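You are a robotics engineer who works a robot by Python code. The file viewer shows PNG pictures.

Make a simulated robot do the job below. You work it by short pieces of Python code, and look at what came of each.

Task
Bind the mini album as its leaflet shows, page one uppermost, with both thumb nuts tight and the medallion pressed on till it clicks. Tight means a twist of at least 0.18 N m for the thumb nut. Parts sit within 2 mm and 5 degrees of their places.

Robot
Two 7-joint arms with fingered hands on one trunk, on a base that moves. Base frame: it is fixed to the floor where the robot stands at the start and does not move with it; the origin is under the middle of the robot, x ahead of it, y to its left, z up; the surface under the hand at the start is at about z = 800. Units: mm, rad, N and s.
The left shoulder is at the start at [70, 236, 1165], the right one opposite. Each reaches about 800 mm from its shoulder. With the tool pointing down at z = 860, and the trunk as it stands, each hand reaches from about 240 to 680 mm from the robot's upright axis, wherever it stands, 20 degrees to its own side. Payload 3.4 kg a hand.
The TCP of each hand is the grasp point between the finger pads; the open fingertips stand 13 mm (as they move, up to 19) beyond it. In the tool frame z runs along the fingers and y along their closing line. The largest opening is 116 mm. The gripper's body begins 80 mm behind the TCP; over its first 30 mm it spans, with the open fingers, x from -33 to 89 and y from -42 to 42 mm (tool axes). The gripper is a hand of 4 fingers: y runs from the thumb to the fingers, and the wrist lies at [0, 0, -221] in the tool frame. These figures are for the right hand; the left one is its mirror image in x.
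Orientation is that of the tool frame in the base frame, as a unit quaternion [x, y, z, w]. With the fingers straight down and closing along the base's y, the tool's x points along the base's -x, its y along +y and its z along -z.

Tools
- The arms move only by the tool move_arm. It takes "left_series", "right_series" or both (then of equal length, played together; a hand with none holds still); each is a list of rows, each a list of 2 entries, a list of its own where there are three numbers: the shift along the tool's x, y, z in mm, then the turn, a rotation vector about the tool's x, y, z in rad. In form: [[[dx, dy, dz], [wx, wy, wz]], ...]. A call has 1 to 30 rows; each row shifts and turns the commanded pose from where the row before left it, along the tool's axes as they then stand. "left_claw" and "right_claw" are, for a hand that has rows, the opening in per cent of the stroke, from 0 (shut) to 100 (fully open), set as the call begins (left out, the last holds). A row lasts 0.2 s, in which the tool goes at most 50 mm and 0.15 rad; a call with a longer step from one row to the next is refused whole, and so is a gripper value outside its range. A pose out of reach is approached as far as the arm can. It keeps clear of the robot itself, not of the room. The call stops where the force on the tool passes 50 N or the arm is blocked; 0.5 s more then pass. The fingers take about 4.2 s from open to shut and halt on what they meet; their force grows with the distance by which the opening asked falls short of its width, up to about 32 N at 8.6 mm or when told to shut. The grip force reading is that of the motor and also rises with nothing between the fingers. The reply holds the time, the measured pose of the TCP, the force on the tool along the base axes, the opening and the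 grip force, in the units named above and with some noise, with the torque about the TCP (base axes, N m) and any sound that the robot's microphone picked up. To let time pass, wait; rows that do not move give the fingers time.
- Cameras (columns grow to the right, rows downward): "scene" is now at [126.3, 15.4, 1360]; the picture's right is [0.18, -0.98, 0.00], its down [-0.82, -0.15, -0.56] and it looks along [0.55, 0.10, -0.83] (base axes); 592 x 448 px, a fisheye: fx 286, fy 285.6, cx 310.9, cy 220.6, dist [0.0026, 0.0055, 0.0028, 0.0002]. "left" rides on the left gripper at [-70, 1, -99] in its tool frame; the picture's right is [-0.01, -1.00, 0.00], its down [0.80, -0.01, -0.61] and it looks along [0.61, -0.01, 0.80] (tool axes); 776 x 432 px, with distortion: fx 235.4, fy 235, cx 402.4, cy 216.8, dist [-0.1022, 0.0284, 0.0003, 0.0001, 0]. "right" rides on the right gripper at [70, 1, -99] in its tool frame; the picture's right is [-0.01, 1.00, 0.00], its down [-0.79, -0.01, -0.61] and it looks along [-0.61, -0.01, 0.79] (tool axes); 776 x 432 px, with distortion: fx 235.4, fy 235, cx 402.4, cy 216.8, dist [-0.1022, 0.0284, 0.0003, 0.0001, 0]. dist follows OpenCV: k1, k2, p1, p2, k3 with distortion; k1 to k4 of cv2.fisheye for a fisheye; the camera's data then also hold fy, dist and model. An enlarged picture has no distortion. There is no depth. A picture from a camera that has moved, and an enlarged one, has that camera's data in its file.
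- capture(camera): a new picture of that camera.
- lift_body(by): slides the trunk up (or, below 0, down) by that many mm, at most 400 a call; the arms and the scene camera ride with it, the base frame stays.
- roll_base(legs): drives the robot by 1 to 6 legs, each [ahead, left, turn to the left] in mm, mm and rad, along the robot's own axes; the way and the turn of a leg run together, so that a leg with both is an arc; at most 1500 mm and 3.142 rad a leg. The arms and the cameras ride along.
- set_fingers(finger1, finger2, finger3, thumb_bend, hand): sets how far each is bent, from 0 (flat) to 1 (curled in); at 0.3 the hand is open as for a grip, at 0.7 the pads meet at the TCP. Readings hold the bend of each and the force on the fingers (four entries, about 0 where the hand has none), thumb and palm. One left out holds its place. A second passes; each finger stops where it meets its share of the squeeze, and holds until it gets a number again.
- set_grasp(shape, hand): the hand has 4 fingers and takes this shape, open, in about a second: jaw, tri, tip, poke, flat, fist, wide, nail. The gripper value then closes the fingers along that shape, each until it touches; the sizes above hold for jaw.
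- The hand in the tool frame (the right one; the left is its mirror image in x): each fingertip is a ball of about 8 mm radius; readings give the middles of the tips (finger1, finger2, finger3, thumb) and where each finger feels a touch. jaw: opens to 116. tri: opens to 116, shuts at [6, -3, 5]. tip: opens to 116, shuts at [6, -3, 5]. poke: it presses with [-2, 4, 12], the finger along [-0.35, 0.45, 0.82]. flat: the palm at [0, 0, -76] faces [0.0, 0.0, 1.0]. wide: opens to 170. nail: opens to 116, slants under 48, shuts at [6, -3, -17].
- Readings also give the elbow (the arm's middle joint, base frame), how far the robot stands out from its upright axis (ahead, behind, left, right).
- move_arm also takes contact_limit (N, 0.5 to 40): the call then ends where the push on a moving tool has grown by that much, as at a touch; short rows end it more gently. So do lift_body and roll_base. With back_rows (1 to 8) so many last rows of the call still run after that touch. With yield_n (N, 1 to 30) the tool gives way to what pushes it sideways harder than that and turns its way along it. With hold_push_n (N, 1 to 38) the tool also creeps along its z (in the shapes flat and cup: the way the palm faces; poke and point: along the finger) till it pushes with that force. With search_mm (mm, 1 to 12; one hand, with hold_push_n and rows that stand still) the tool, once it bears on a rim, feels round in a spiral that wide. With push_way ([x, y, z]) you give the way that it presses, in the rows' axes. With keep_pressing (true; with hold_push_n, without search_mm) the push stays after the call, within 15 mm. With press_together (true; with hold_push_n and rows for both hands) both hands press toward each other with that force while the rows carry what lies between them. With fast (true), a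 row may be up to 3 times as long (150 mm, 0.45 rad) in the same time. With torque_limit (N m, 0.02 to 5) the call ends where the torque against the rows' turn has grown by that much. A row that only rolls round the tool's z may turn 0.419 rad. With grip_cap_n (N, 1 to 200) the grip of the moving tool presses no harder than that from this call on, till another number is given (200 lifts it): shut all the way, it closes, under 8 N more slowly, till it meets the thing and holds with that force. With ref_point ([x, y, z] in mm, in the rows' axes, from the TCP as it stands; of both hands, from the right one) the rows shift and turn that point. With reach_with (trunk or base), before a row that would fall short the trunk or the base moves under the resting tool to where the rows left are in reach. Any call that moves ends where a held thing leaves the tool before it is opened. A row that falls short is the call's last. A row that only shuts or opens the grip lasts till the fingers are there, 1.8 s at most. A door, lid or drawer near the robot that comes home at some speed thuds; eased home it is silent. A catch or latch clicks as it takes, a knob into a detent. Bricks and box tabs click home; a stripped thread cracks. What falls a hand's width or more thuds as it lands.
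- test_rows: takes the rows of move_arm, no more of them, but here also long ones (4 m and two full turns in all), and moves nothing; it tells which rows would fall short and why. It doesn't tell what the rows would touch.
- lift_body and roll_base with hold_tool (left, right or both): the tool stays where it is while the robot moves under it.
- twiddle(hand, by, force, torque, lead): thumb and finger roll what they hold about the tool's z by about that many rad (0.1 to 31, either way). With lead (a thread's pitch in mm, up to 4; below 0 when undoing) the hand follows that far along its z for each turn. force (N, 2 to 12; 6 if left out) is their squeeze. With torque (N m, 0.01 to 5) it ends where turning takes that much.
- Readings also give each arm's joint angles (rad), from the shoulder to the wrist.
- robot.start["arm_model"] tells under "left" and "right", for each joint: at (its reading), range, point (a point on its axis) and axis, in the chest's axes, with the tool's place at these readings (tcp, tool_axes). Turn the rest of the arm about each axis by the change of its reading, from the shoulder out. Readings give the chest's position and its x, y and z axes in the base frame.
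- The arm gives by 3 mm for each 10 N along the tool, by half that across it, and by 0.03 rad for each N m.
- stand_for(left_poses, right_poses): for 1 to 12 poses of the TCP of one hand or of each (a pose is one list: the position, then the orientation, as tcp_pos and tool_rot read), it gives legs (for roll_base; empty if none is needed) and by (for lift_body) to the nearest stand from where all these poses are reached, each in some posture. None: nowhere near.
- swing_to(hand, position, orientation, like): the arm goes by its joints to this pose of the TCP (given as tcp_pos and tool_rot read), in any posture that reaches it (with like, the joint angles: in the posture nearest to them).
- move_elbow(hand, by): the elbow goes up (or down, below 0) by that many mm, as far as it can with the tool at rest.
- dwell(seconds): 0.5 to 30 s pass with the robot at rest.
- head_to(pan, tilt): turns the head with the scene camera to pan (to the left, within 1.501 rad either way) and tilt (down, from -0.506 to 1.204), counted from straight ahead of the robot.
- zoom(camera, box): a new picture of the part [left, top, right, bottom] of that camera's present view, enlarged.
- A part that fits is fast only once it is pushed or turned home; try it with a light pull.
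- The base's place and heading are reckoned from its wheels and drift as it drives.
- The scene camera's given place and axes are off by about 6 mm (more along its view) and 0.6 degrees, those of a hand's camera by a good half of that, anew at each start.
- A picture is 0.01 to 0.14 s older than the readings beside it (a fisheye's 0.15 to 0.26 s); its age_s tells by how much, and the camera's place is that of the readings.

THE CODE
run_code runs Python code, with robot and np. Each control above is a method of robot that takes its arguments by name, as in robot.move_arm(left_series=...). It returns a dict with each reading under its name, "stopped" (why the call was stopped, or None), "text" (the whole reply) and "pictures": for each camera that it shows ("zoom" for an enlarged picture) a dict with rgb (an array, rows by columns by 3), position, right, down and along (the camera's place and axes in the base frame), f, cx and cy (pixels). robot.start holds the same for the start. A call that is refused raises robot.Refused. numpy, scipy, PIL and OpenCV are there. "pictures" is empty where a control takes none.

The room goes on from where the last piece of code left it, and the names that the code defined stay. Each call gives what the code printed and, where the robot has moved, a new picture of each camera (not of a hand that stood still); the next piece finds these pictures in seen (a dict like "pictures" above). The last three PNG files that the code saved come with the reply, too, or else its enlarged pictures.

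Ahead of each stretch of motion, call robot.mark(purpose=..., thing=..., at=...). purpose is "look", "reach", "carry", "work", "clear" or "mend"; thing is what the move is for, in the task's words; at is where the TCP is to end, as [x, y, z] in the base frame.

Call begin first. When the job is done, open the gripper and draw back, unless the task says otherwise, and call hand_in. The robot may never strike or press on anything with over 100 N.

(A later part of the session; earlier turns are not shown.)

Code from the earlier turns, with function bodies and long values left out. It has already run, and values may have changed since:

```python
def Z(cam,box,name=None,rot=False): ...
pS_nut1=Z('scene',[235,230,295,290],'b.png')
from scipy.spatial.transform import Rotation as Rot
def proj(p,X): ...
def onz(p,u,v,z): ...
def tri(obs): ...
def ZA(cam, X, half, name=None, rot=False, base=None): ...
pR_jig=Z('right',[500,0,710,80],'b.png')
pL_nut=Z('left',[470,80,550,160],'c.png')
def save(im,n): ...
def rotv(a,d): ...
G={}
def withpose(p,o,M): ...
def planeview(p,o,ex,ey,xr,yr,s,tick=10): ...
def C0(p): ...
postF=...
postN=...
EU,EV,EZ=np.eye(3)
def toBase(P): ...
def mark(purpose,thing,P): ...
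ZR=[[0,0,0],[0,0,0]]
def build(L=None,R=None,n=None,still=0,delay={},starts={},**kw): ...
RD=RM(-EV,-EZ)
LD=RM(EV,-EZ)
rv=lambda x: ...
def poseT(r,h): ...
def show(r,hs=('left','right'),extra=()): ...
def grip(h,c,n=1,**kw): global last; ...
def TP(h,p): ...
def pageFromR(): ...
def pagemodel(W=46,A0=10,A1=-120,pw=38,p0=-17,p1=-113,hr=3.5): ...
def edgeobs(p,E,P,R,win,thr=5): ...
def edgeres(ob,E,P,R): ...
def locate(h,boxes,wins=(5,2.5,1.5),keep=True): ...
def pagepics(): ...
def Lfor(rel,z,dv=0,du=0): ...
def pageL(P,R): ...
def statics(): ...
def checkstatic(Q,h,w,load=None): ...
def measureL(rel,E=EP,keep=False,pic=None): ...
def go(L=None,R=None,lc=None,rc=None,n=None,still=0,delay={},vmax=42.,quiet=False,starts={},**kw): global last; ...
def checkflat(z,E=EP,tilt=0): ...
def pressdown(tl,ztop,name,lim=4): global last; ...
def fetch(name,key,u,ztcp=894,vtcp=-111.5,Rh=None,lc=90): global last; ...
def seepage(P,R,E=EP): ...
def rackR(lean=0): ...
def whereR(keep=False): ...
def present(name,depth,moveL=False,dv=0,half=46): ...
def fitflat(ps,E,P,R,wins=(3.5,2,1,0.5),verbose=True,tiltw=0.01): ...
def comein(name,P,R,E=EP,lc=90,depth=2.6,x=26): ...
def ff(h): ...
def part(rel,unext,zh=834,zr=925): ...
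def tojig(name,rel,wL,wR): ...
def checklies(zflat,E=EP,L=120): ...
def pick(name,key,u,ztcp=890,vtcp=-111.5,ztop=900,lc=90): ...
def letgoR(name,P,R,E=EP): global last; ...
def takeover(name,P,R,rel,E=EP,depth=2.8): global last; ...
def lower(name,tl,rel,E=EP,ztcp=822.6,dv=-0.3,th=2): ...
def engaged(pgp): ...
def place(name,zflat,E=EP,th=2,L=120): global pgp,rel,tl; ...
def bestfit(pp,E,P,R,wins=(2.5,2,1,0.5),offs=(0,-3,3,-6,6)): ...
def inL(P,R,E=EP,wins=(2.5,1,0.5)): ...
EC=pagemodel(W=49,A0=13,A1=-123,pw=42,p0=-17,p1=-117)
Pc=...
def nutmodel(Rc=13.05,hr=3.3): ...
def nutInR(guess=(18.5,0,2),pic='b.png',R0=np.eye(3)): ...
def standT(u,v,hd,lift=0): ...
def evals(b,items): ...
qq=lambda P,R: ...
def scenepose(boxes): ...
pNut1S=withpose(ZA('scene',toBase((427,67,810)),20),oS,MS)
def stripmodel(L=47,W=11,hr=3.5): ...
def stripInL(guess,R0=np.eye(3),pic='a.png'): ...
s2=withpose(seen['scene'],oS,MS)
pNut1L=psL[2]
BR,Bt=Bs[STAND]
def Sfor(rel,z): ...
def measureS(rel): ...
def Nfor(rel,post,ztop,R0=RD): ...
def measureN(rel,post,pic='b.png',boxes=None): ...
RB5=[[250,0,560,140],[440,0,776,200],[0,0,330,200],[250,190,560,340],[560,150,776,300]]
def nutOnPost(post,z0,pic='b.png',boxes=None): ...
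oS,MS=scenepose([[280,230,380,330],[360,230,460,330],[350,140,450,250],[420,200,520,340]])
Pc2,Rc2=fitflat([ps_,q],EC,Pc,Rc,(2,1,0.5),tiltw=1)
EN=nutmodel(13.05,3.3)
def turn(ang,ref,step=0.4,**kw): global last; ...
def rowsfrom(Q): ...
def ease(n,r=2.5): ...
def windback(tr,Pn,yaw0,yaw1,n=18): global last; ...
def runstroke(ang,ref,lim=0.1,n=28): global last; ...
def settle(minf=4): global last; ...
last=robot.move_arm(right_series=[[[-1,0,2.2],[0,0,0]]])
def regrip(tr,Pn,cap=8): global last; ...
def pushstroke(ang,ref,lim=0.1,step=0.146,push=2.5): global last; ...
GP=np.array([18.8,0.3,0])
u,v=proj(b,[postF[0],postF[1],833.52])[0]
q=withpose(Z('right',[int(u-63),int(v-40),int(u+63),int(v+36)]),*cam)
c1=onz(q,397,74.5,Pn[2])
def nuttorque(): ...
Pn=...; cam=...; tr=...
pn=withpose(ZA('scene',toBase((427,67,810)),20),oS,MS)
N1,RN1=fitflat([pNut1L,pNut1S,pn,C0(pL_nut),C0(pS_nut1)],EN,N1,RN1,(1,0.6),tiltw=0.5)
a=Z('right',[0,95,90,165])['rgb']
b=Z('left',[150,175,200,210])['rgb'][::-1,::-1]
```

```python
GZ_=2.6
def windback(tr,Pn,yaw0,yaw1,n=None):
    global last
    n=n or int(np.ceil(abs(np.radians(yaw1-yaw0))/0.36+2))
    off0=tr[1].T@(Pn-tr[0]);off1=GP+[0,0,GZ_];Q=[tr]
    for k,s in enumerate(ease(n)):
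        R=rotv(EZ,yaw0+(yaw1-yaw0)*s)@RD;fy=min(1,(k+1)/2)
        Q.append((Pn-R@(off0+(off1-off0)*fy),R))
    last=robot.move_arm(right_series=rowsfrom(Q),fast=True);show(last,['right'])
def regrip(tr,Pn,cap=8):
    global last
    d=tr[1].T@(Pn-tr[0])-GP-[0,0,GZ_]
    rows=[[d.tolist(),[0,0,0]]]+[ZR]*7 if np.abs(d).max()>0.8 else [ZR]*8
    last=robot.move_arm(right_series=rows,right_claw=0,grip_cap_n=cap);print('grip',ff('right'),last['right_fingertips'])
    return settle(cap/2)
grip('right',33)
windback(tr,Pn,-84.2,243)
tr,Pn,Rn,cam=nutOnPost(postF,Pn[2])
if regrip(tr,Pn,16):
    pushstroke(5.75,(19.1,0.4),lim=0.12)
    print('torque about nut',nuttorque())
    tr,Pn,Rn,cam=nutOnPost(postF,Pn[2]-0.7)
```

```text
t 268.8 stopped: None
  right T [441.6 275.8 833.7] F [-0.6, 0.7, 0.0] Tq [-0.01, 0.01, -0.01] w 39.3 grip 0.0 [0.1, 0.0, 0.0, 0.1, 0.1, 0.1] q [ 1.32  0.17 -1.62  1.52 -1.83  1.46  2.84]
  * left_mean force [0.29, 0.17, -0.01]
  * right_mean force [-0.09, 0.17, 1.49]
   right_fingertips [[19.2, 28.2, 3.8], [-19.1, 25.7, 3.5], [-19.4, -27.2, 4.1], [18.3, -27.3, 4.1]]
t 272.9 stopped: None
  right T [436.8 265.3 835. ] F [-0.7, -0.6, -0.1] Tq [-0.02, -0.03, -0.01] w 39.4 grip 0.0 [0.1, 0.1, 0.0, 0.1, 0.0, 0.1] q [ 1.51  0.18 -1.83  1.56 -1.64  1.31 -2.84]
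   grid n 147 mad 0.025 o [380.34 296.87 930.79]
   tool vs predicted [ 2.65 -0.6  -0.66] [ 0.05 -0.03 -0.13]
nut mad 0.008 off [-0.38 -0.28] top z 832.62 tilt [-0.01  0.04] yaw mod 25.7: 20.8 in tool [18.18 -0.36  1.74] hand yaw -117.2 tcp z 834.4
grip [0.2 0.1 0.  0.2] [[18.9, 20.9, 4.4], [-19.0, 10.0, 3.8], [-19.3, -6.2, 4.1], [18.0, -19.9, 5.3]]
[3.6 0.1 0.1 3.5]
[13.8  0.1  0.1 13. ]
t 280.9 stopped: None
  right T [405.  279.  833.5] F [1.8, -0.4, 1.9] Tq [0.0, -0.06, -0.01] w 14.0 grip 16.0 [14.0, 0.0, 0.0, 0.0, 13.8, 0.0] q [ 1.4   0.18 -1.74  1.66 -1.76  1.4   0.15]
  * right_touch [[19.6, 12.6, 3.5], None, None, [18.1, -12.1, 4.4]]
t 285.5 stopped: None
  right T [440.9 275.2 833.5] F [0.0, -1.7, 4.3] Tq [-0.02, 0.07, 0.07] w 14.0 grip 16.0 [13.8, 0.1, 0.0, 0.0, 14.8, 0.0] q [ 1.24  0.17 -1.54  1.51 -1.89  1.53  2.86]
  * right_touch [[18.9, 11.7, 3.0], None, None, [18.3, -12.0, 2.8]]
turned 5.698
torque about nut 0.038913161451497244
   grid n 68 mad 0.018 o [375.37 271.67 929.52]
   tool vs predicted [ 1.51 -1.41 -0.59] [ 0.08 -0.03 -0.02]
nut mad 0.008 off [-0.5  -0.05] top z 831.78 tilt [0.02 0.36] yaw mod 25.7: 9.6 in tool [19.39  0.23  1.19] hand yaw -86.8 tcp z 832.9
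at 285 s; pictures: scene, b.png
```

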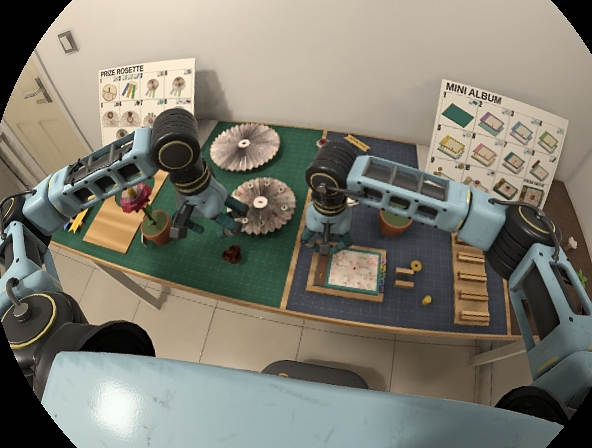

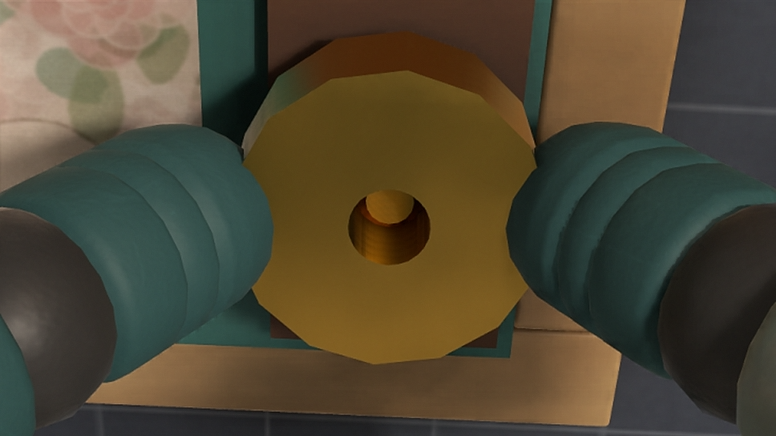

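```python
def regrip(tr,Pn,cap=8):
    global last
    d=tr[1].T@(Pn-tr[0])-GP-[0,0,GZ_]
    rows=[[d.tolist(),[0,0,0]]]+[ZR]*12 if np.abs(d).max()>0.8 else [ZR]*3
    last=robot.move_arm(right_series=rows,right_claw=0,grip_cap_n=cap);print('grip',last['time_s'],ff('right'),last['right_fingertips'])
    return settle(cap*0.6)
grip('right',33)
windback(tr,Pn,-86.8,150)
tr,Pn,Rn,cam=nutOnPost(postF,Pn[2])
if regrip(tr,Pn,18):
    pushstroke(3.6,(19.1,0.4),lim=0.12,step=0.12)
    print('torque about nut',nuttorque())
    tr,Pn,Rn,cam=nutOnPost(postF,Pn[2]-0.2)
```

```text
t 287.8 stopped: None
  right T [441.4 273.6 833.6] F [0.0, -0.4, -0.4] Tq [0.01, -0.02, 0.04] w 39.8 grip 0.0 [0.1, 0.0, 0.0, 0.0, 0.1, 0.0] q [ 1.25  0.17 -1.54  1.51 -1.89  1.53  2.87]
  * left_mean force [0.02, 0.08, -0.15]
  * right_mean force [0.01, 0.02, 0.1]
   right_fingertips [[18.8, 26.2, 5.1], [-19.6, 28.1, 4.8], [-18.5, -27.5, 4.8], [18.9, -26.8, 3.8]]
t 291.4 stopped: None
  right T [413.3 257.9 833.4] F [-0.4, -0.1, -0.5] Tq [-0.02, 0.02, -0.02] w 39.4 grip 0.2 [0.1, 0.1, 0.1, 0.0, 0.0, 0.1] q [ 1.46  0.24 -1.78  1.69 -1.72  1.35 -1.14]
   grid n 213 mad 0.026 o [447.2 313.5 930.9]
   tool vs predicted [-0.15 -1.83  0.76] [-0.09 -0.   -0.06]
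nut mad 0.009 off [-0.44 -0.47] top z 831.68 tilt [ 0.09 -0.  ] yaw mod 25.7: 8.8 in tool [19.25  0.4   2.54] hand yaw 150.2 tcp z 834.1
grip 294.1 [16.5  0.   0.  16.5] [[19.2, 18.4, 3.7], [-18.7, 5.2, 4.4], [-18.8, -4.9, 3.4], [19.0, -18.7, 4.3]]
t 298.0 stopped: stopped in row 15 (right hand): the torque grew by the amount asked; the commanded pose is now the measured one
  right T [408.2 285.4 833.7] F [0.7, 0.0, 0.4] Tq [0.0, -0.03, 0.08] w 13.3 grip 17.7 [15.5, 0.0, 0.0, 0.1, 15.8, 0.0] q [ 1.36  0.16 -1.7   1.62 -1.79  1.43  0.54]
  * right_touch [[18.6, 12.1, 4.4], None, None, [18.9, -12.2, 3.3]]
  * stopped in row 15 (right hand) the torque grew by the amount asked; the commanded pose is now the measured one
turned 1.677
torque about nut 0.07486109165989316
   grid n 60 mad 0.016 o [461.   244.98 929.17]
   tool vs predicted [-0.77 -1.02 -1.51] [-0.02 -0.03 -0.12]
nut mad 0.009 off [0.12 0.08] top z 831.39 tilt [0.06 0.14] yaw mod 25.7: 12.9 in tool [19.73 -0.19  0.95] hand yaw 54.7 tcp z 832.2
at 298 s; pictures: scene, right, b.png
```

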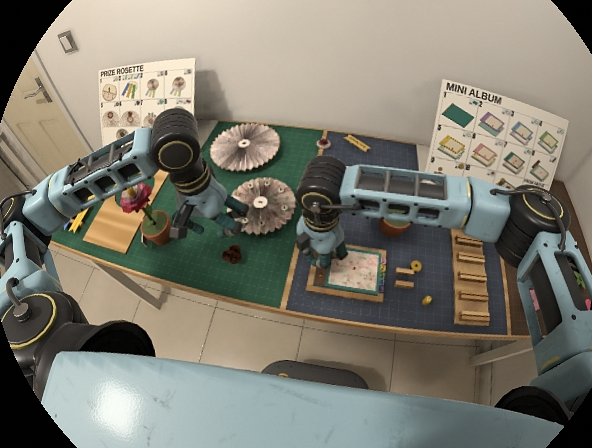

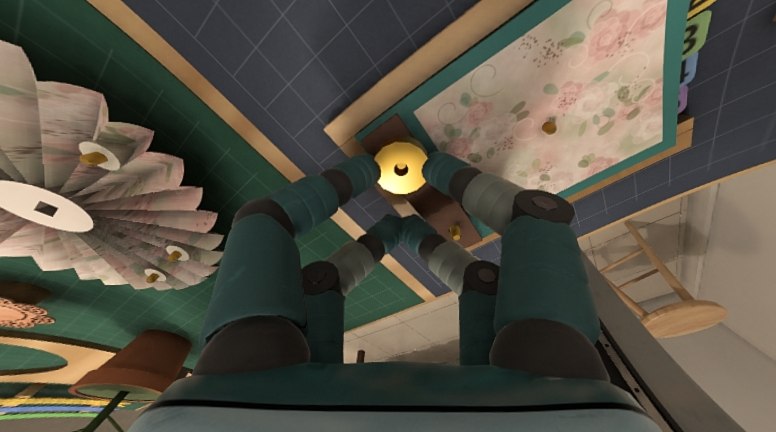

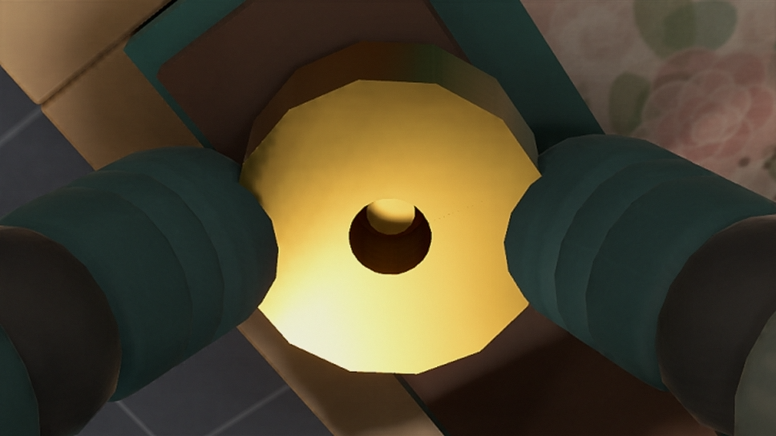

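```python
def tighten(ang,lim,step=0.05,ref=(19.3,0.1)):
    global last
    n=int(np.ceil(ang/step));j0=last['right_joint angles'][6]
    last=robot.move_arm(right_series=[[[0,0,0],[0,0,ang/n]]]*n,ref_point=[ref[0],ref[1],5.0],hold_push_n=2.5,torque_limit=lim);show(last,['right'])
    print('turned %.3f'%(last['right_joint angles'][6]-j0),'torque about nut %.3f'%nuttorque())
tighten(0.5,0.15)
tr,Pn,Rn,cam=nutOnPost(postF,Pn[2])
```

```text
t 301.4 stopped: None
  right T [415.6 291.8 831.6] F [-0.5, -1.0, 1.6] Tq [-0.03, 0.0, 0.23] w 13.3 grip 18.0 [18.3, 0.1, 0.0, 0.1, 17.4, 0.1] q [ 1.34  0.13 -1.66  1.57 -1.81  1.45  1.  ]
  * right_touch [[18.0, 11.7, 4.1], None, None, [19.8, -11.3, 3.0]]
turned 0.459 torque about nut 0.249
   grid n 82 mad 0.020 o [443.15 230.63 928.57]
   tool vs predicted [-1.07 -1.06  0.04] [-0.02  0.06  0.01]
nut mad 0.007 off [0.32 0.07] top z 831.40 tilt [0.07 0.14] yaw mod 25.7: 19.1 in tool [19.98 -0.41  0.38] hand yaw 26.8 tcp z 831.7
at 301 s; pictures: scene, right, b.png
```

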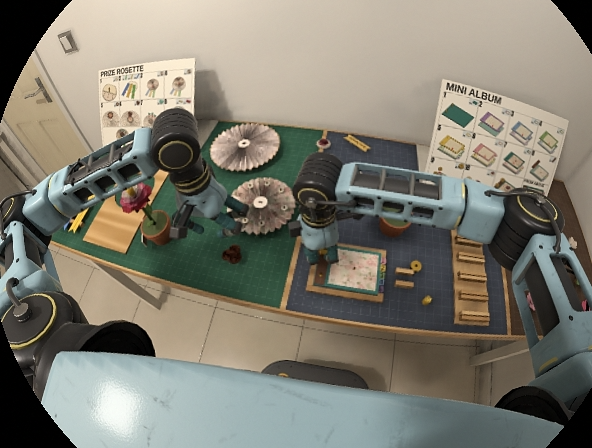

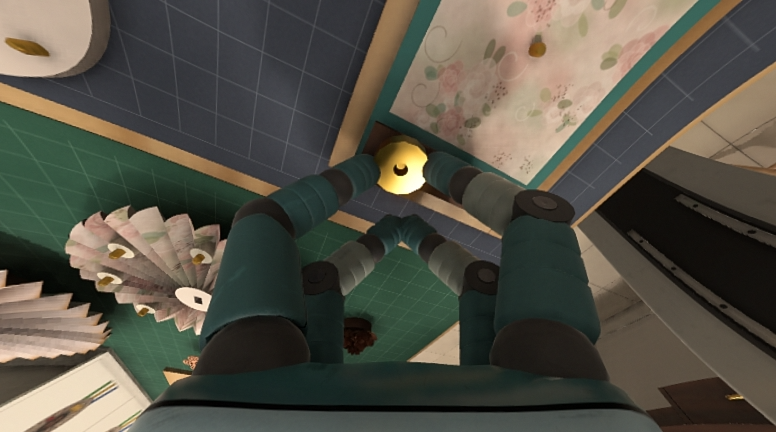

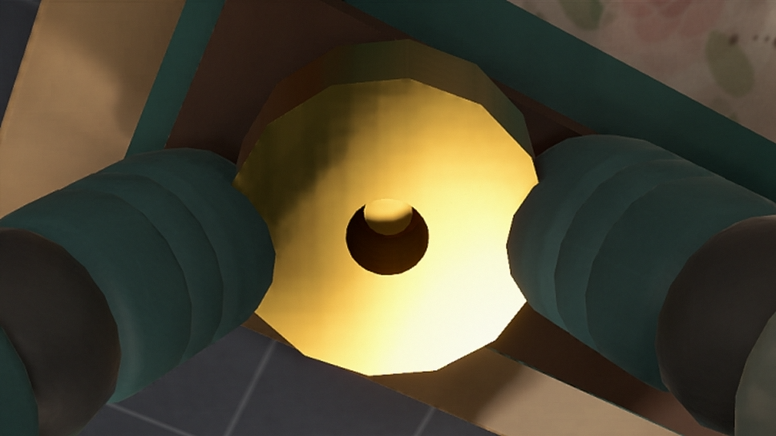

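```python
last=robot.move_arm(right_series=[[[0,0,0],[0,0,0.05]]]*3+[ZR]*2,ref_point=[19.5,0,5.0],torque_limit=0.12);show(last,['right'],extra=('right_fingertips',));print('torque about nut %.3f'%nuttorque())
tr,Pn,Rn,cam=nutOnPost(postF,Pn[2])
p=ZA('scene',toBase(postF),12,'a.png')
```

```text
t 303.1 stopped: None
  right T [417.  291.3 831.4] F [-1.6, -0.2, 1.2] Tq [-0.04, 0.0, 0.25] w 13.3 grip 17.8 [19.1, 0.1, 0.0, 0.0, 18.5, 0.1] q [ 1.33  0.13 -1.66  1.56 -1.83  1.45  1.14]
  * left_mean force [0.28, -0.2, 0.02]
  * right_mean force [-1.12, -0.46, 1.06]
  * right_touch [[18.1, 12.4, 4.1], None, None, [18.7, -13.3, 2.9]]
   right_fingertips [[19.7, 16.3, 4.2], [-19.2, 5.1, 5.4], [-19.2, -5.5, 5.0], [18.2, -16.9, 4.1]]
torque about nut 0.273
   grid n 85 mad 0.017 o [436.04 227.72 928.59]
   tool vs predicted [0.45 0.4  0.26] [-0.06 -0.07 -0.08]
nut mad 0.008 off [0.33 0.13] top z 831.28 tilt [0.01 0.08] yaw mod 25.7: 13.1 in tool [19.6  -0.4   0.54] hand yaw 17.9 tcp z 831.7
at 303 s; pictures: scene, right, b.png, a.png
```

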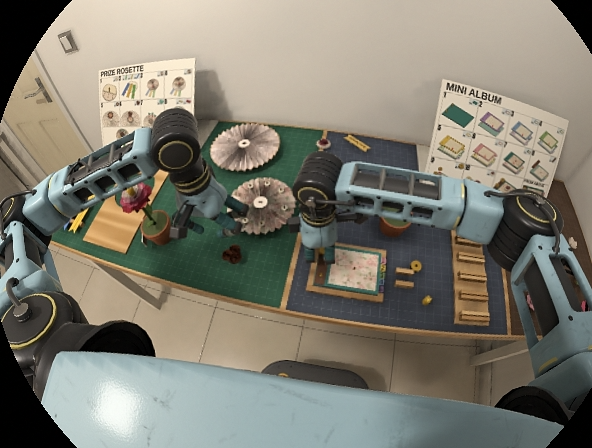

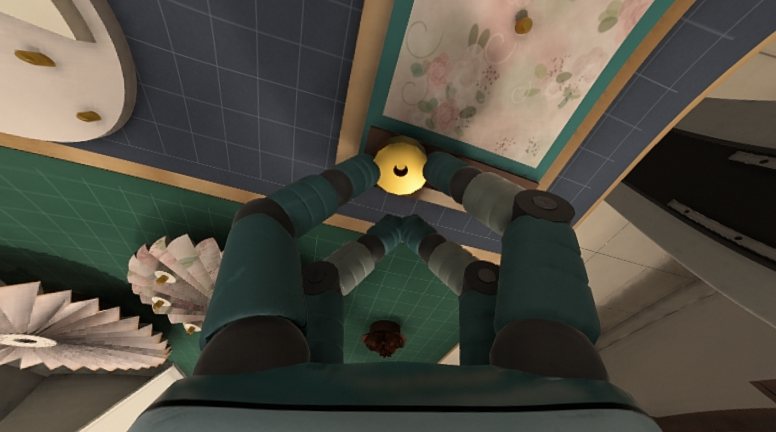

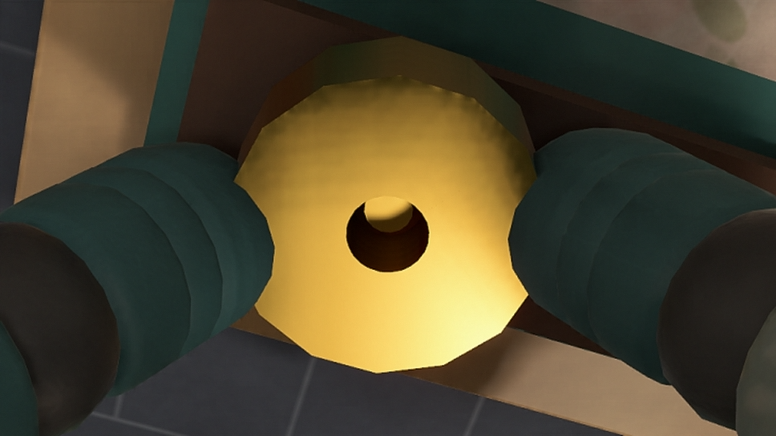

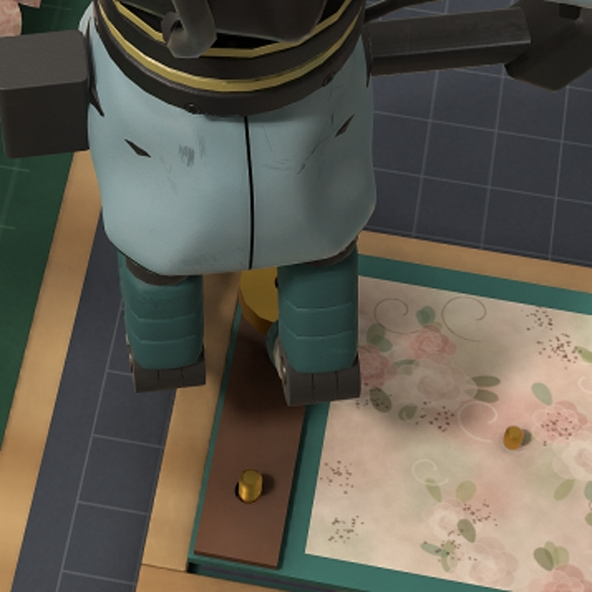

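```python
last=robot.move_arm(right_series=[[[0,0,0],[0,0,0.05]]]*4+[ZR]*2,ref_point=[19.5,0,5.0],torque_limit=0.12);show(last,['right'],extra=('right_fingertips',));print('torque about nut %.3f'%nuttorque())
tr,Pn,Rn,cam=nutOnPost(postF,Pn[2])
```

```text
t 304.9 stopped: None
  right T [421.1 292.2 831.6] F [-0.2, 0.2, 1.9] Tq [-0.01, 0.0, 0.31] w 13.4 grip 18.0 [20.0, 0.1, 0.0, 0.0, 20.0, 0.1] q [ 1.32  0.12 -1.64  1.54 -1.83  1.47  1.32]
  * left_mean force [0.02, -0.13, -0.1]
  * right_mean force [-0.21, 0.16, 1.78]
  * right_touch [[17.9, 12.3, 4.0], None, None, [20.3, -12.7, 4.5]]
   right_fingertips [[19.7, 16.3, 4.2], [-19.2, 5.1, 5.4], [-19.2, -5.5, 5.0], [19.0, -17.4, 3.7]]
torque about nut 0.313
   grid n 87 mad 0.016 o [427.85 226.3  928.53]
   tool vs predicted [ 0.14  0.27 -0.06] [0.03 0.07 0.01]
nut mad 0.008 off [0.35 0.1 ] top z 831.41 tilt [-0.26 -0.09] yaw mod 25.7: 3.7 in tool [19.52 -0.26  0.29] hand yaw 6.9 tcp z 831.5
at 305 s; pictures: scene, right, b.png
```

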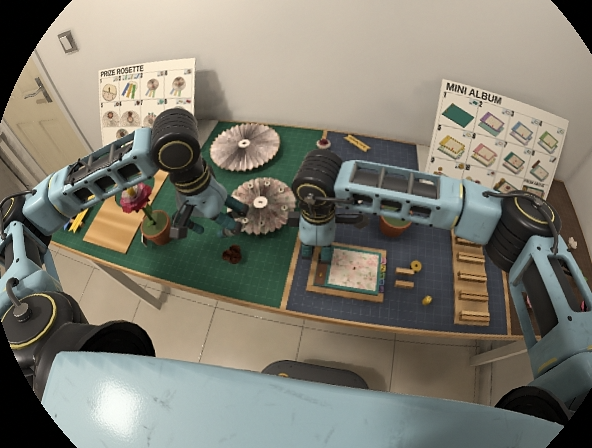

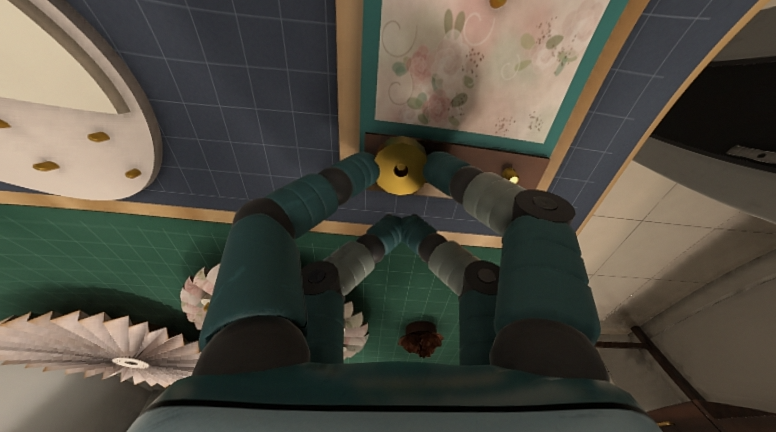

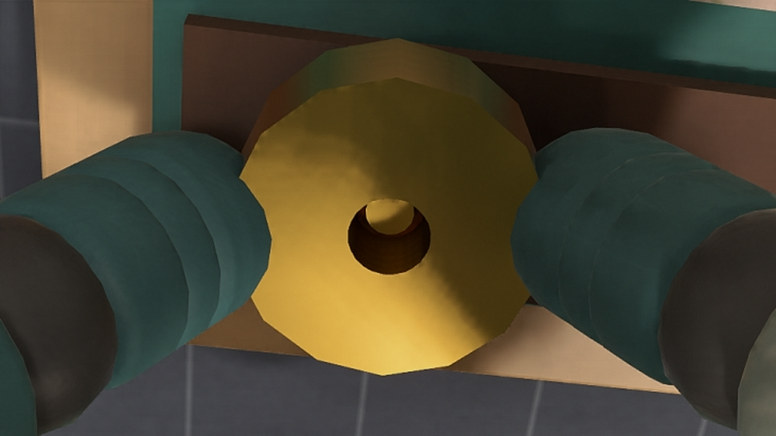

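```python
mark('clear','thumb nut',tr[0]+[0,0,60])
last=robot.move_arm(right_series=[[[0,0,-0.8],[0,0,0]]]+[ZR]*4,right_claw=30);show(last,['right'],extra=('right_fingertips',))
tr,Pn,Rn,cam=nutOnPost(postF,Pn[2]);PnF=Pn.copy();RnF=Rn.copy()
print('block',tri([(C0(pS_nut1),293,222),(C0(pL_nut),374,157),(C0(pR_jig),101,208)]),tri([(C0(pS_nut1),292,248),(C0(pL_nut),373,191),(C0(pR_jig),99,238)]))
print('pot',tri([(C0(G['L0'][0]),*proj(C0(G['L0'][0]),(521,124,865))[0]),(s2,310,248)]))
ims=[planeview(C0(p),(521,124,866),-EV,-EU,(-50,50),(-50,50),5,10) for p in (G['L0'][2],G['R1'][2],G['S1'][2])]
save(np.hstack(ims),'a.png')
```

```text
t 306.9 stopped: None
  right T [420.7 291.8 831.7] F [0.1, -0.5, 0.5] Tq [-0.02, 0.01, -0.02] w 34.8 grip 0.1 [0.1, 0.0, 0.1, 0.1, 0.0, 0.0] q [ 1.32  0.13 -1.64  1.54 -1.83  1.47  1.33]
  * left_mean force [0.04, 0.05, -0.01]
  * right_mean force [0.11, -0.09, -0.12]
   right_fingertips [[19.2, 24.9, 3.0], [-19.4, 25.3, 5.3], [-19.2, -24.7, 4.6], [19.0, -25.8, 3.5]]
   grid n 82 mad 0.017 o [427.5  225.76 928.63]
   tool vs predicted [0.83 0.31 0.05] [ 0.03  0.13 -0.09]
nut mad 0.006 off [0.33 0.15] top z 831.45 tilt [-0.07  0.04] yaw mod 25.7: 4.6 in tool [19.05 -0.18  0.39] hand yaw 6.4 tcp z 831.7
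block (array([411.63,  72.82, 814.14]), [3.05, 3.57, 6.05]) (array([409.61,  73.03, 814.43]), [2.76, 3.6, 5.74])
pot (array([520.92, 125.36, 869.5 ]), [0.18, 0.18])
at 307 s; pictures: scene, right, b.png, a.png
```

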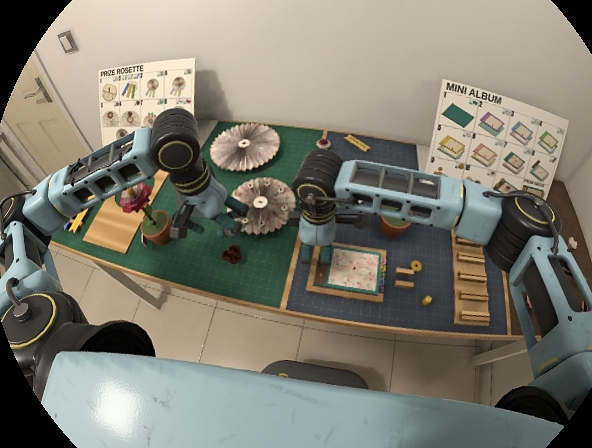

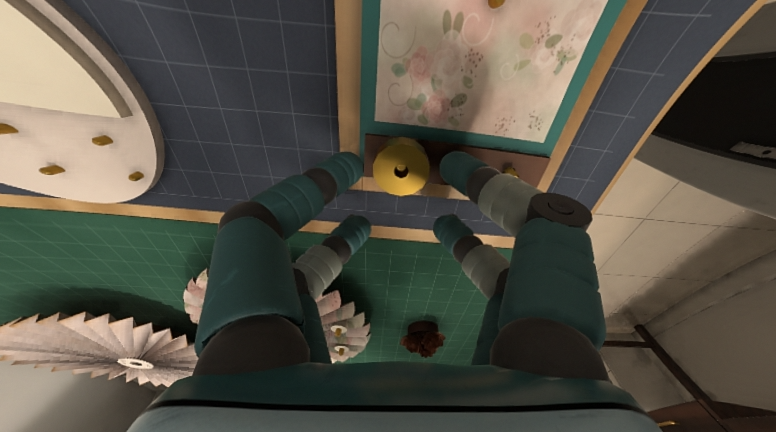

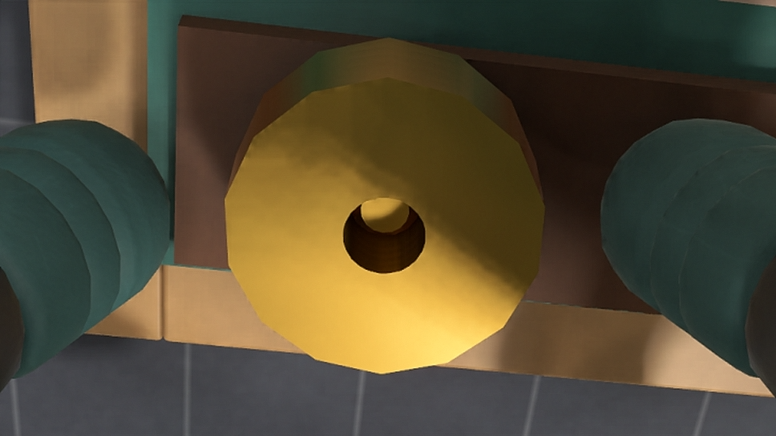

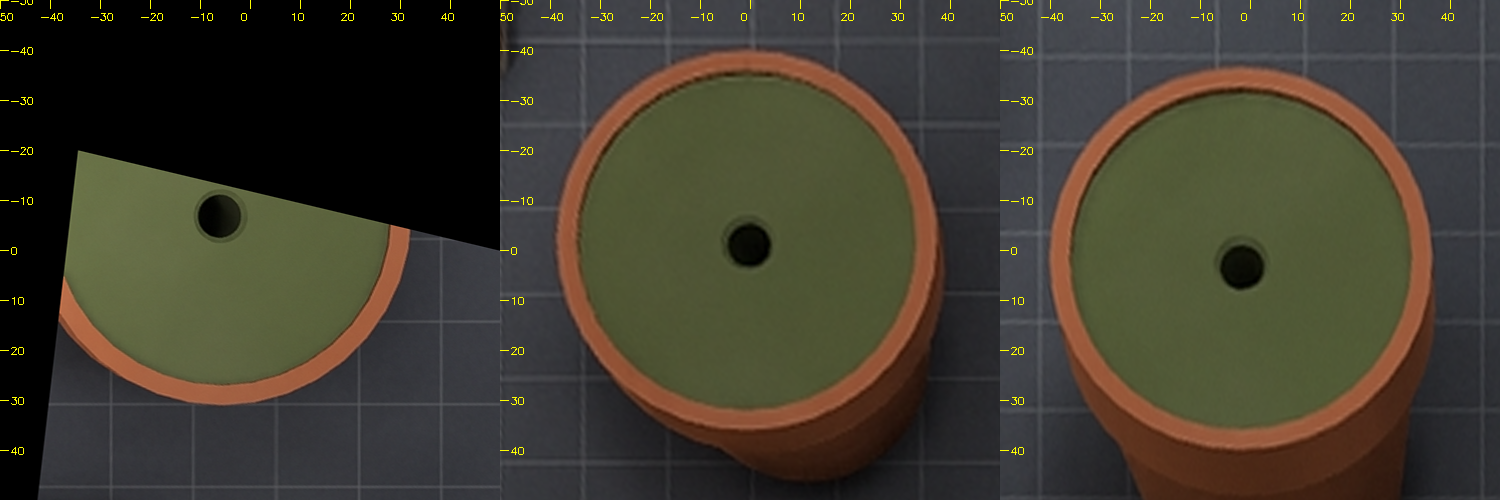

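```python
RN=rotv(EZ,200)@RD;pk=N1-RN@(GP+[0,0,2.2])
mark('reach','second thumb nut',pk)
w=[(tr[0]+[0,0,28],tr[1],16),((425,190,900),rotv(EZ,100)@RD),(pk+[0,0,80],RN),(pk+[0,0,22],RN,22)]
a,Q=build(R=w,starts={'right':tr});print(len(a['right_series']))
if len(a['right_series'])>30:
    a,Q=build(R=w,starts={'right':tr},n=22);print(np.abs(np.array(a['right_series'])).max((0,2)))
    last=robot.move_arm(**a,fast=True)
else: last=robot.move_arm(**a)
show(last,['right'])
tr,Pn,Rn,cam=nutOnPost(N1,N1[2])
```

```text
32
[25.63  0.2 ]
t 311.8 stopped: None
  right T [433.7  50.3 837.4] F [-0.1, 0.5, 0.3] Tq [0.02, -0.03, 0.01] w 34.8 grip 0.0 [0.0, 0.1, 0.1, 0.0, 0.0, 0.1] q [ 1.42  0.93 -1.74  1.99 -1.77  1.34 -2.4 ]
   grid n 191 mad 0.032 o [411.47 111.56 934.06]
   tool vs predicted [-0.64 -1.75 -0.23] [ 0.05 -0.05 -0.1 ]
nut mad 0.006 off [ 0.14 -0.02] top z 812.94 tilt [0.16 0.06] yaw mod 25.7: 16.5 in tool [19.36  0.87 24.32] hand yaw -160.4 tcp z 837.1
at 312 s; pictures: scene, right, b.png
```

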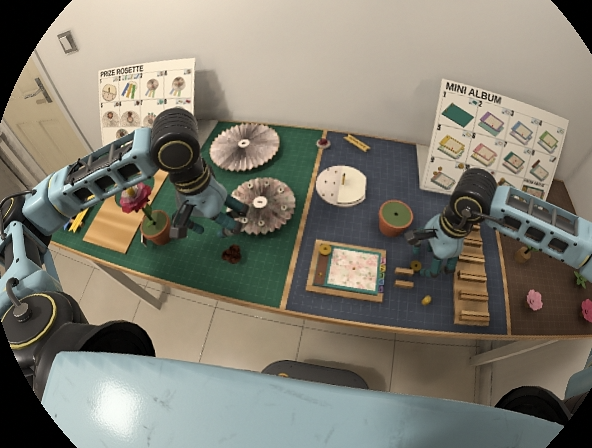

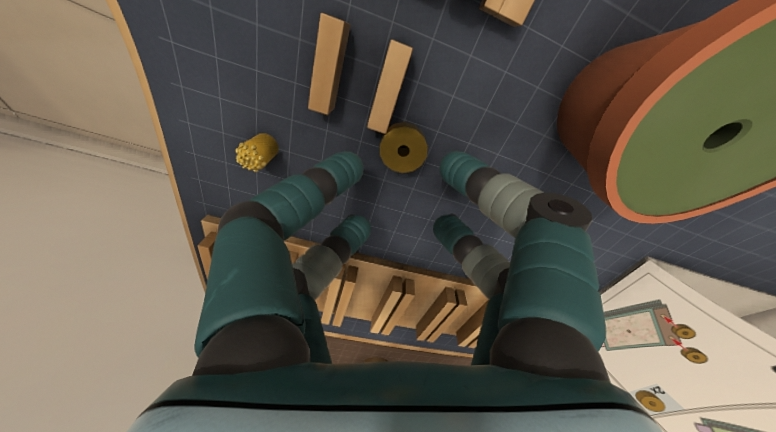

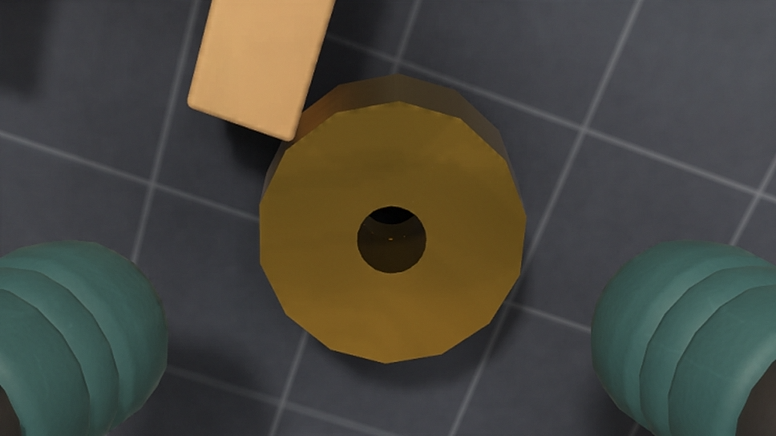

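```python
oS,MS=scenepose([[280,230,380,330],[360,260,460,330],[330,140,430,250],[420,200,520,340]])
ps_=withpose(Z('scene',[298,228,388,308],'c.png'),oS,MS)
Pc2,Rc2=fitflat([ps_],EC,Pc2,Rc2,(2,1,0.5),tiltw=1);print('cover',Pc2-Pc,np.degrees(Rot.from_matrix(Rc2@LD.T).as_rotvec()))
pk=Pn-RN@(GP+[0.4,0,2.2])
go(R=[(pk,RN)],starts={'right':tr},vmax=8,contact_limit=3)
tr,Pn,Rn,cam=nutOnPost(N1,N1[2])
if not last['stopped'] and regrip(tr,Pn,12):
    relN=nutInR((19,0.3,2),'b.png',tr[1].T@Rn@rv([0,0,2*np.pi/14*round(-Rot.from_matrix(tr[1].T@Rn).as_rotvec()[2]/(2*np.pi/14))]))
```

```text
grid n 628 mad 0.037 o [ 139.47  251.15 1369.34]
   scene vs predicted [0.99 0.44 0.31]
   fit mad 0.049 True {0: (65, -0.01), 1: (66, 0.01), 2: (21, 0.19), 3: (49, 0.02), 4: (49, -0.02), 5: (41, -0.09), 6: (41, -0.02), 8: (7, -0.19)}
cover [0.03 0.7  1.26] [ 0.07  0.2  -0.29]
t 314.1 stopped: None
  right T [432.3  51.4 813.5] F [-0.1, -1.3, 0.4] Tq [-0.01, -0.01, 0.0] w 34.8 grip 0.1 [0.1, 0.1, 0.1, 0.1, 0.1, 0.0] q [ 1.38  0.9  -1.76  1.95 -1.82  1.3  -2.4 ]
   err right [-1.39  2.26 -1.66] [-0.1   0.02  0.15]
   grid n 139 mad 0.032 o [411.25 113.54 909.85]
   tool vs predicted [ 1.06 -1.56  0.04] [-0.02 -0.08 -0.07]
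nut mad 0.006 off [ 0.14 -0.01] top z 813.04 tilt [ 0.08 -0.05] yaw mod 25.7: 16.6 in tool [18.44  0.4   0.44] hand yaw -159.9 tcp z 813.5
grip 316.8 [11.   0.   0.  11.1] [[18.8, 18.1, 3.8], [-18.4, 4.9, 4.8], [-18.6, -5.8, 3.5], [18.7, -17.5, 4.0]]
   fit mad 0.008 True {0: (48, -0.0), 7: (32, 0.01)}
nut in R [19.33  0.42  1.72] [0.45 0.08 0.99]
at 317 s; pictures: scene, right, c.png, b.png
```

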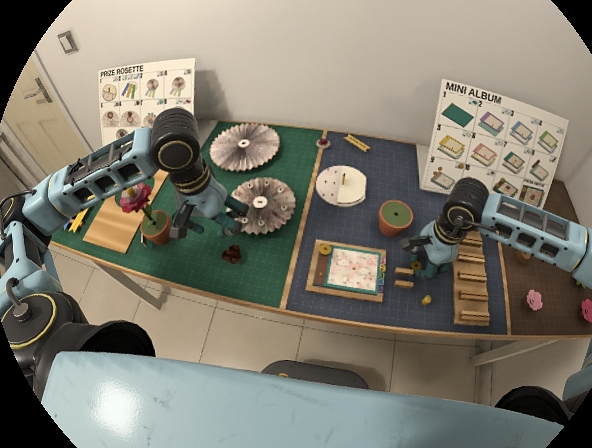

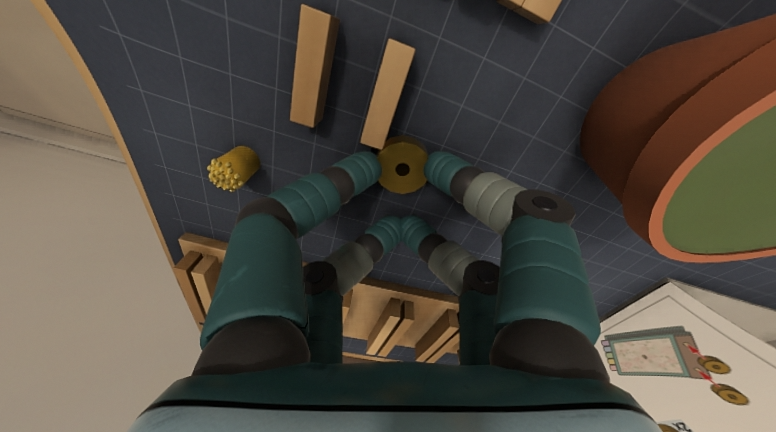

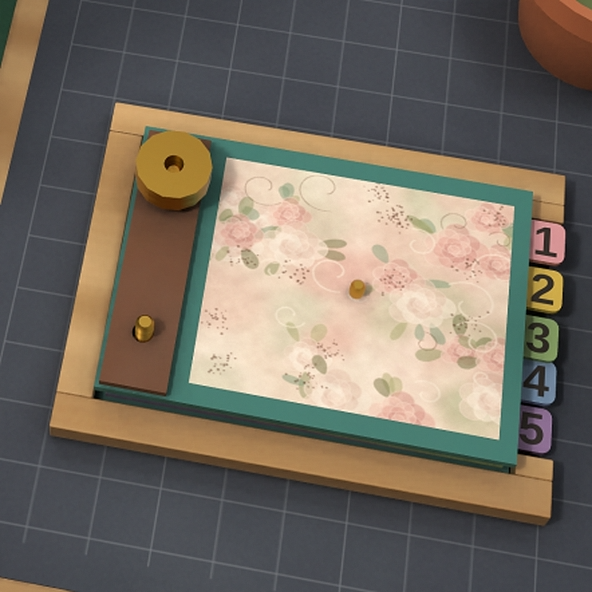

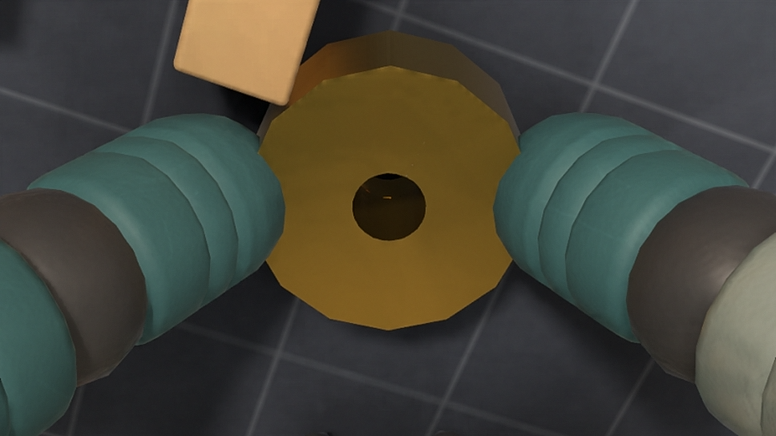

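```python
Pq,Rq=fitflat([ps_],EN,PnF,RnF,(1,0.6),tiltw=1);print('far nut by scene',onz(ps_,*proj(ps_,Pq)[0],831.4)-PnF)
pN2=onz(ps_,146,321,826.9);print('near post',pN2-postN)
save(planeview(ps_,postN,-EV,-EU,(-8,8),(-8,8),25,2),'a.png')
postN2=np.array([PnF[0]-56.05,pN2[1],826.9])
R225=rotv(EZ,225)@RD;t=Nfor(relN,postN2,847,R225);PR,RR=poseT(last,'right')
mark('carry','second thumb nut',t[0])
go(R=[(PR+[0.5,-0.5,25],RR,12),(PR+[-10,0,70],RR,30),(t[0]+[0,-15,35],t[1],35),(*t,16)])
tr,npz,relN=measureN(relN,postN2,boxes=RB5)
```

```text
fit mad 0.031 True {0: (52, 0.0), 7: (31, 0.01)}
far nut by scene [ 0.2  -0.19 -0.05]
near post [ 0.55 -0.06 -0.12]
t 320.5 stopped: None
  right T [381.2 259.9 850.4] F [-0.2, -0.2, -0.9] Tq [-0.03, -0.01, -0.01] w 12.0 grip 11.9 [10.9, 0.0, 0.0, 0.0, 11.0, 0.0] q [ 1.43  0.27 -1.73  1.83 -1.76  1.42 -2.34]
  * right_touch [[19.4, 12.4, 4.5], None, None, [18.3, -11.4, 4.8]]
   err right [0.05 0.92 1.65] [-0.13 -0.12 -0.1 ]
   grid n 124 mad 0.024 o [334.31 306.41 945.66]
   tool vs predicted [ 0.55 -1.63 -0.93] [ 0.03 -0.01 -0.01]
   fit mad 0.012 True {0: (48, -0.0), 7: (32, 0.02)}
nut in R [19.34  0.47  1.69] [0.44 0.21 0.91]
nut top - post [ 0.66 -0.65 20.79] bottom [ 0.67 -0.65  8.79] rot [   0.06   -0.04 -136.01]
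at 321 s; pictures: scene, right, a.png, b.png
```

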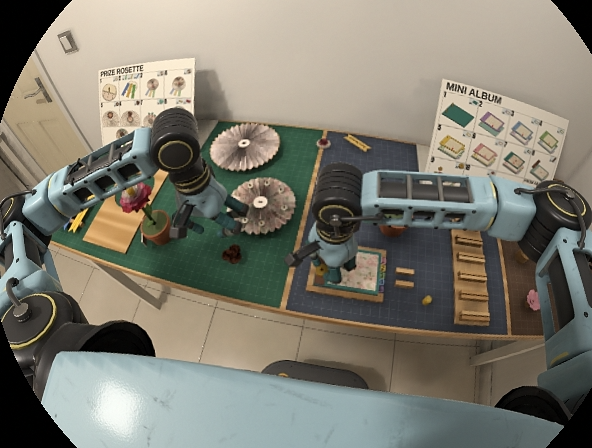

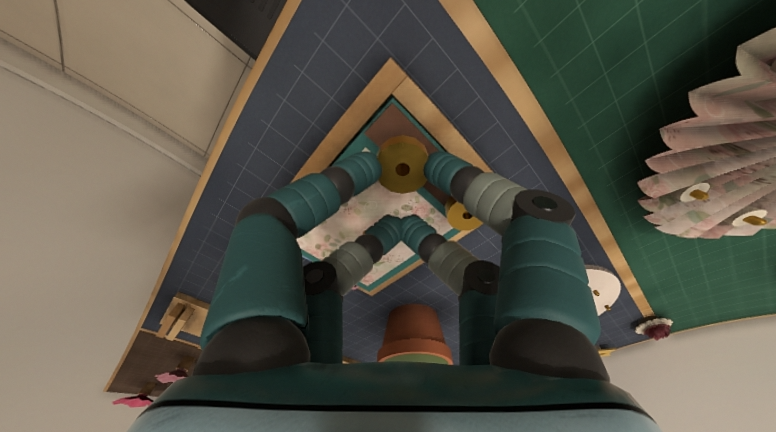

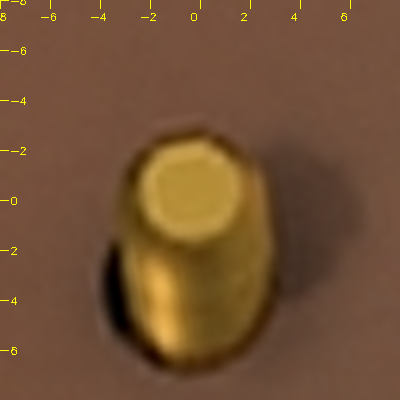

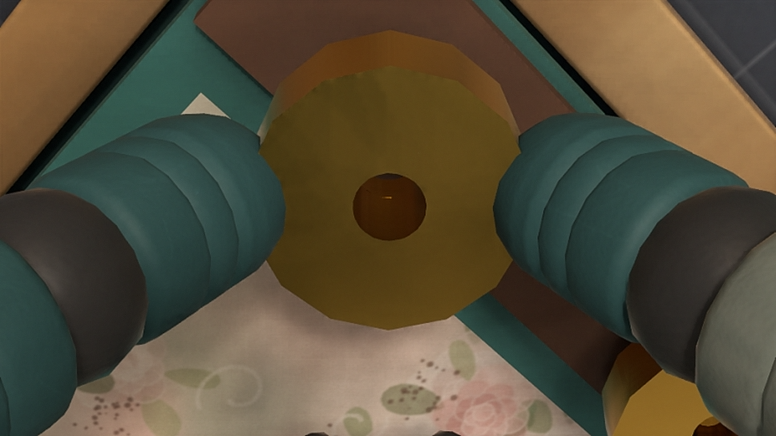

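```python
postN2=np.array([367.75,273.4,826.9])
t1=Nfor(relN,postN2,841.8,R225);t=Nfor(relN,postN2,834,R225);mark('carry','second thumb nut',t[0])
go(R=[t1],starts={'right':tr},n=2);tr,npz,relN=measureN(relN,postN2,boxes=RB5)
go(R=[Nfor(relN,postN2,npz[0][2]-1.0,R225),t],starts={'right':tr},n=6,contact_limit=2.5)
tr,npz,relN=measureN(relN,postN2,boxes=RB5)
```

```text
t 321.3 stopped: None
  right T [380.4 261.4 845.4] F [0.1, 0.4, 0.4] Tq [-0.03, 0.03, 0.0] w 12.0 grip 12.0 [11.1, 0.0, 0.0, 0.1, 11.0, 0.0] q [ 1.42  0.26 -1.73  1.82 -1.77  1.41 -2.33]
  * right_touch [[19.2, 11.8, 4.9], None, None, [17.6, -12.1, 3.8]]
   err right [-0.72  2.    1.8 ] [ 0.04  0.03 -0.13]
   grid n 120 mad 0.024 o [333.38 307.71 941.41]
   tool vs predicted [ 0.42 -1.86 -0.16] [-0.04 -0.07 -0.01]
   fit mad 0.012 True {0: (48, -0.0), 7: (32, 0.02)}
nut in R [19.35  0.47  1.68] [0.53 0.23 0.91]
nut top - post [-0.27  0.18 16.55] bottom [-0.27  0.17  4.55] rot [  -0.07   -0.04 -136.05]
t 323.2 stopped: stopped in row 6 (right hand): the force on the tool changed by as much as was asked; the commanded pose now lies on the row's line, as far along as the tool got
  right T [380.1 260.1 837.4] F [0.0, 0.8, 0.0] Tq [-0.01, 0.02, -0.02] w 12.0 grip 11.6 [11.7, 0.0, 0.0, 0.1, 11.2, 0.0] q [ 1.41  0.26 -1.74  1.81 -1.78  1.4  -2.35]
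  * right_touch [[19.2, 12.1, 4.0], None, None, [17.7, -12.4, 4.1]]
  * stopped in row 6 (right hand) the force on the tool changed by as much as was asked; the commanded pose now lies on the row's line, as far along as the tool got
   err right [-0.98  0.7   1.68] [0.24 0.21 0.37]
   grid n 113 mad 0.025 o [333.78 306.83 933.77]
   tool vs predicted [ 1.1  -0.6  -0.28] [ 0.05 -0.05 -0.1 ]
   fit mad 0.014 True {0: (49, -0.0), 7: (32, 0.02)}
nut in R [19.44  0.47  1.66] [ 0.46 -0.15  0.8 ]
nut top - post [-0.02  0.12  8.64] bottom [ 0.    0.12 -3.36] rot [   0.11   -0.02 -135.54]
at 323 s; pictures: scene, right, b.png
```

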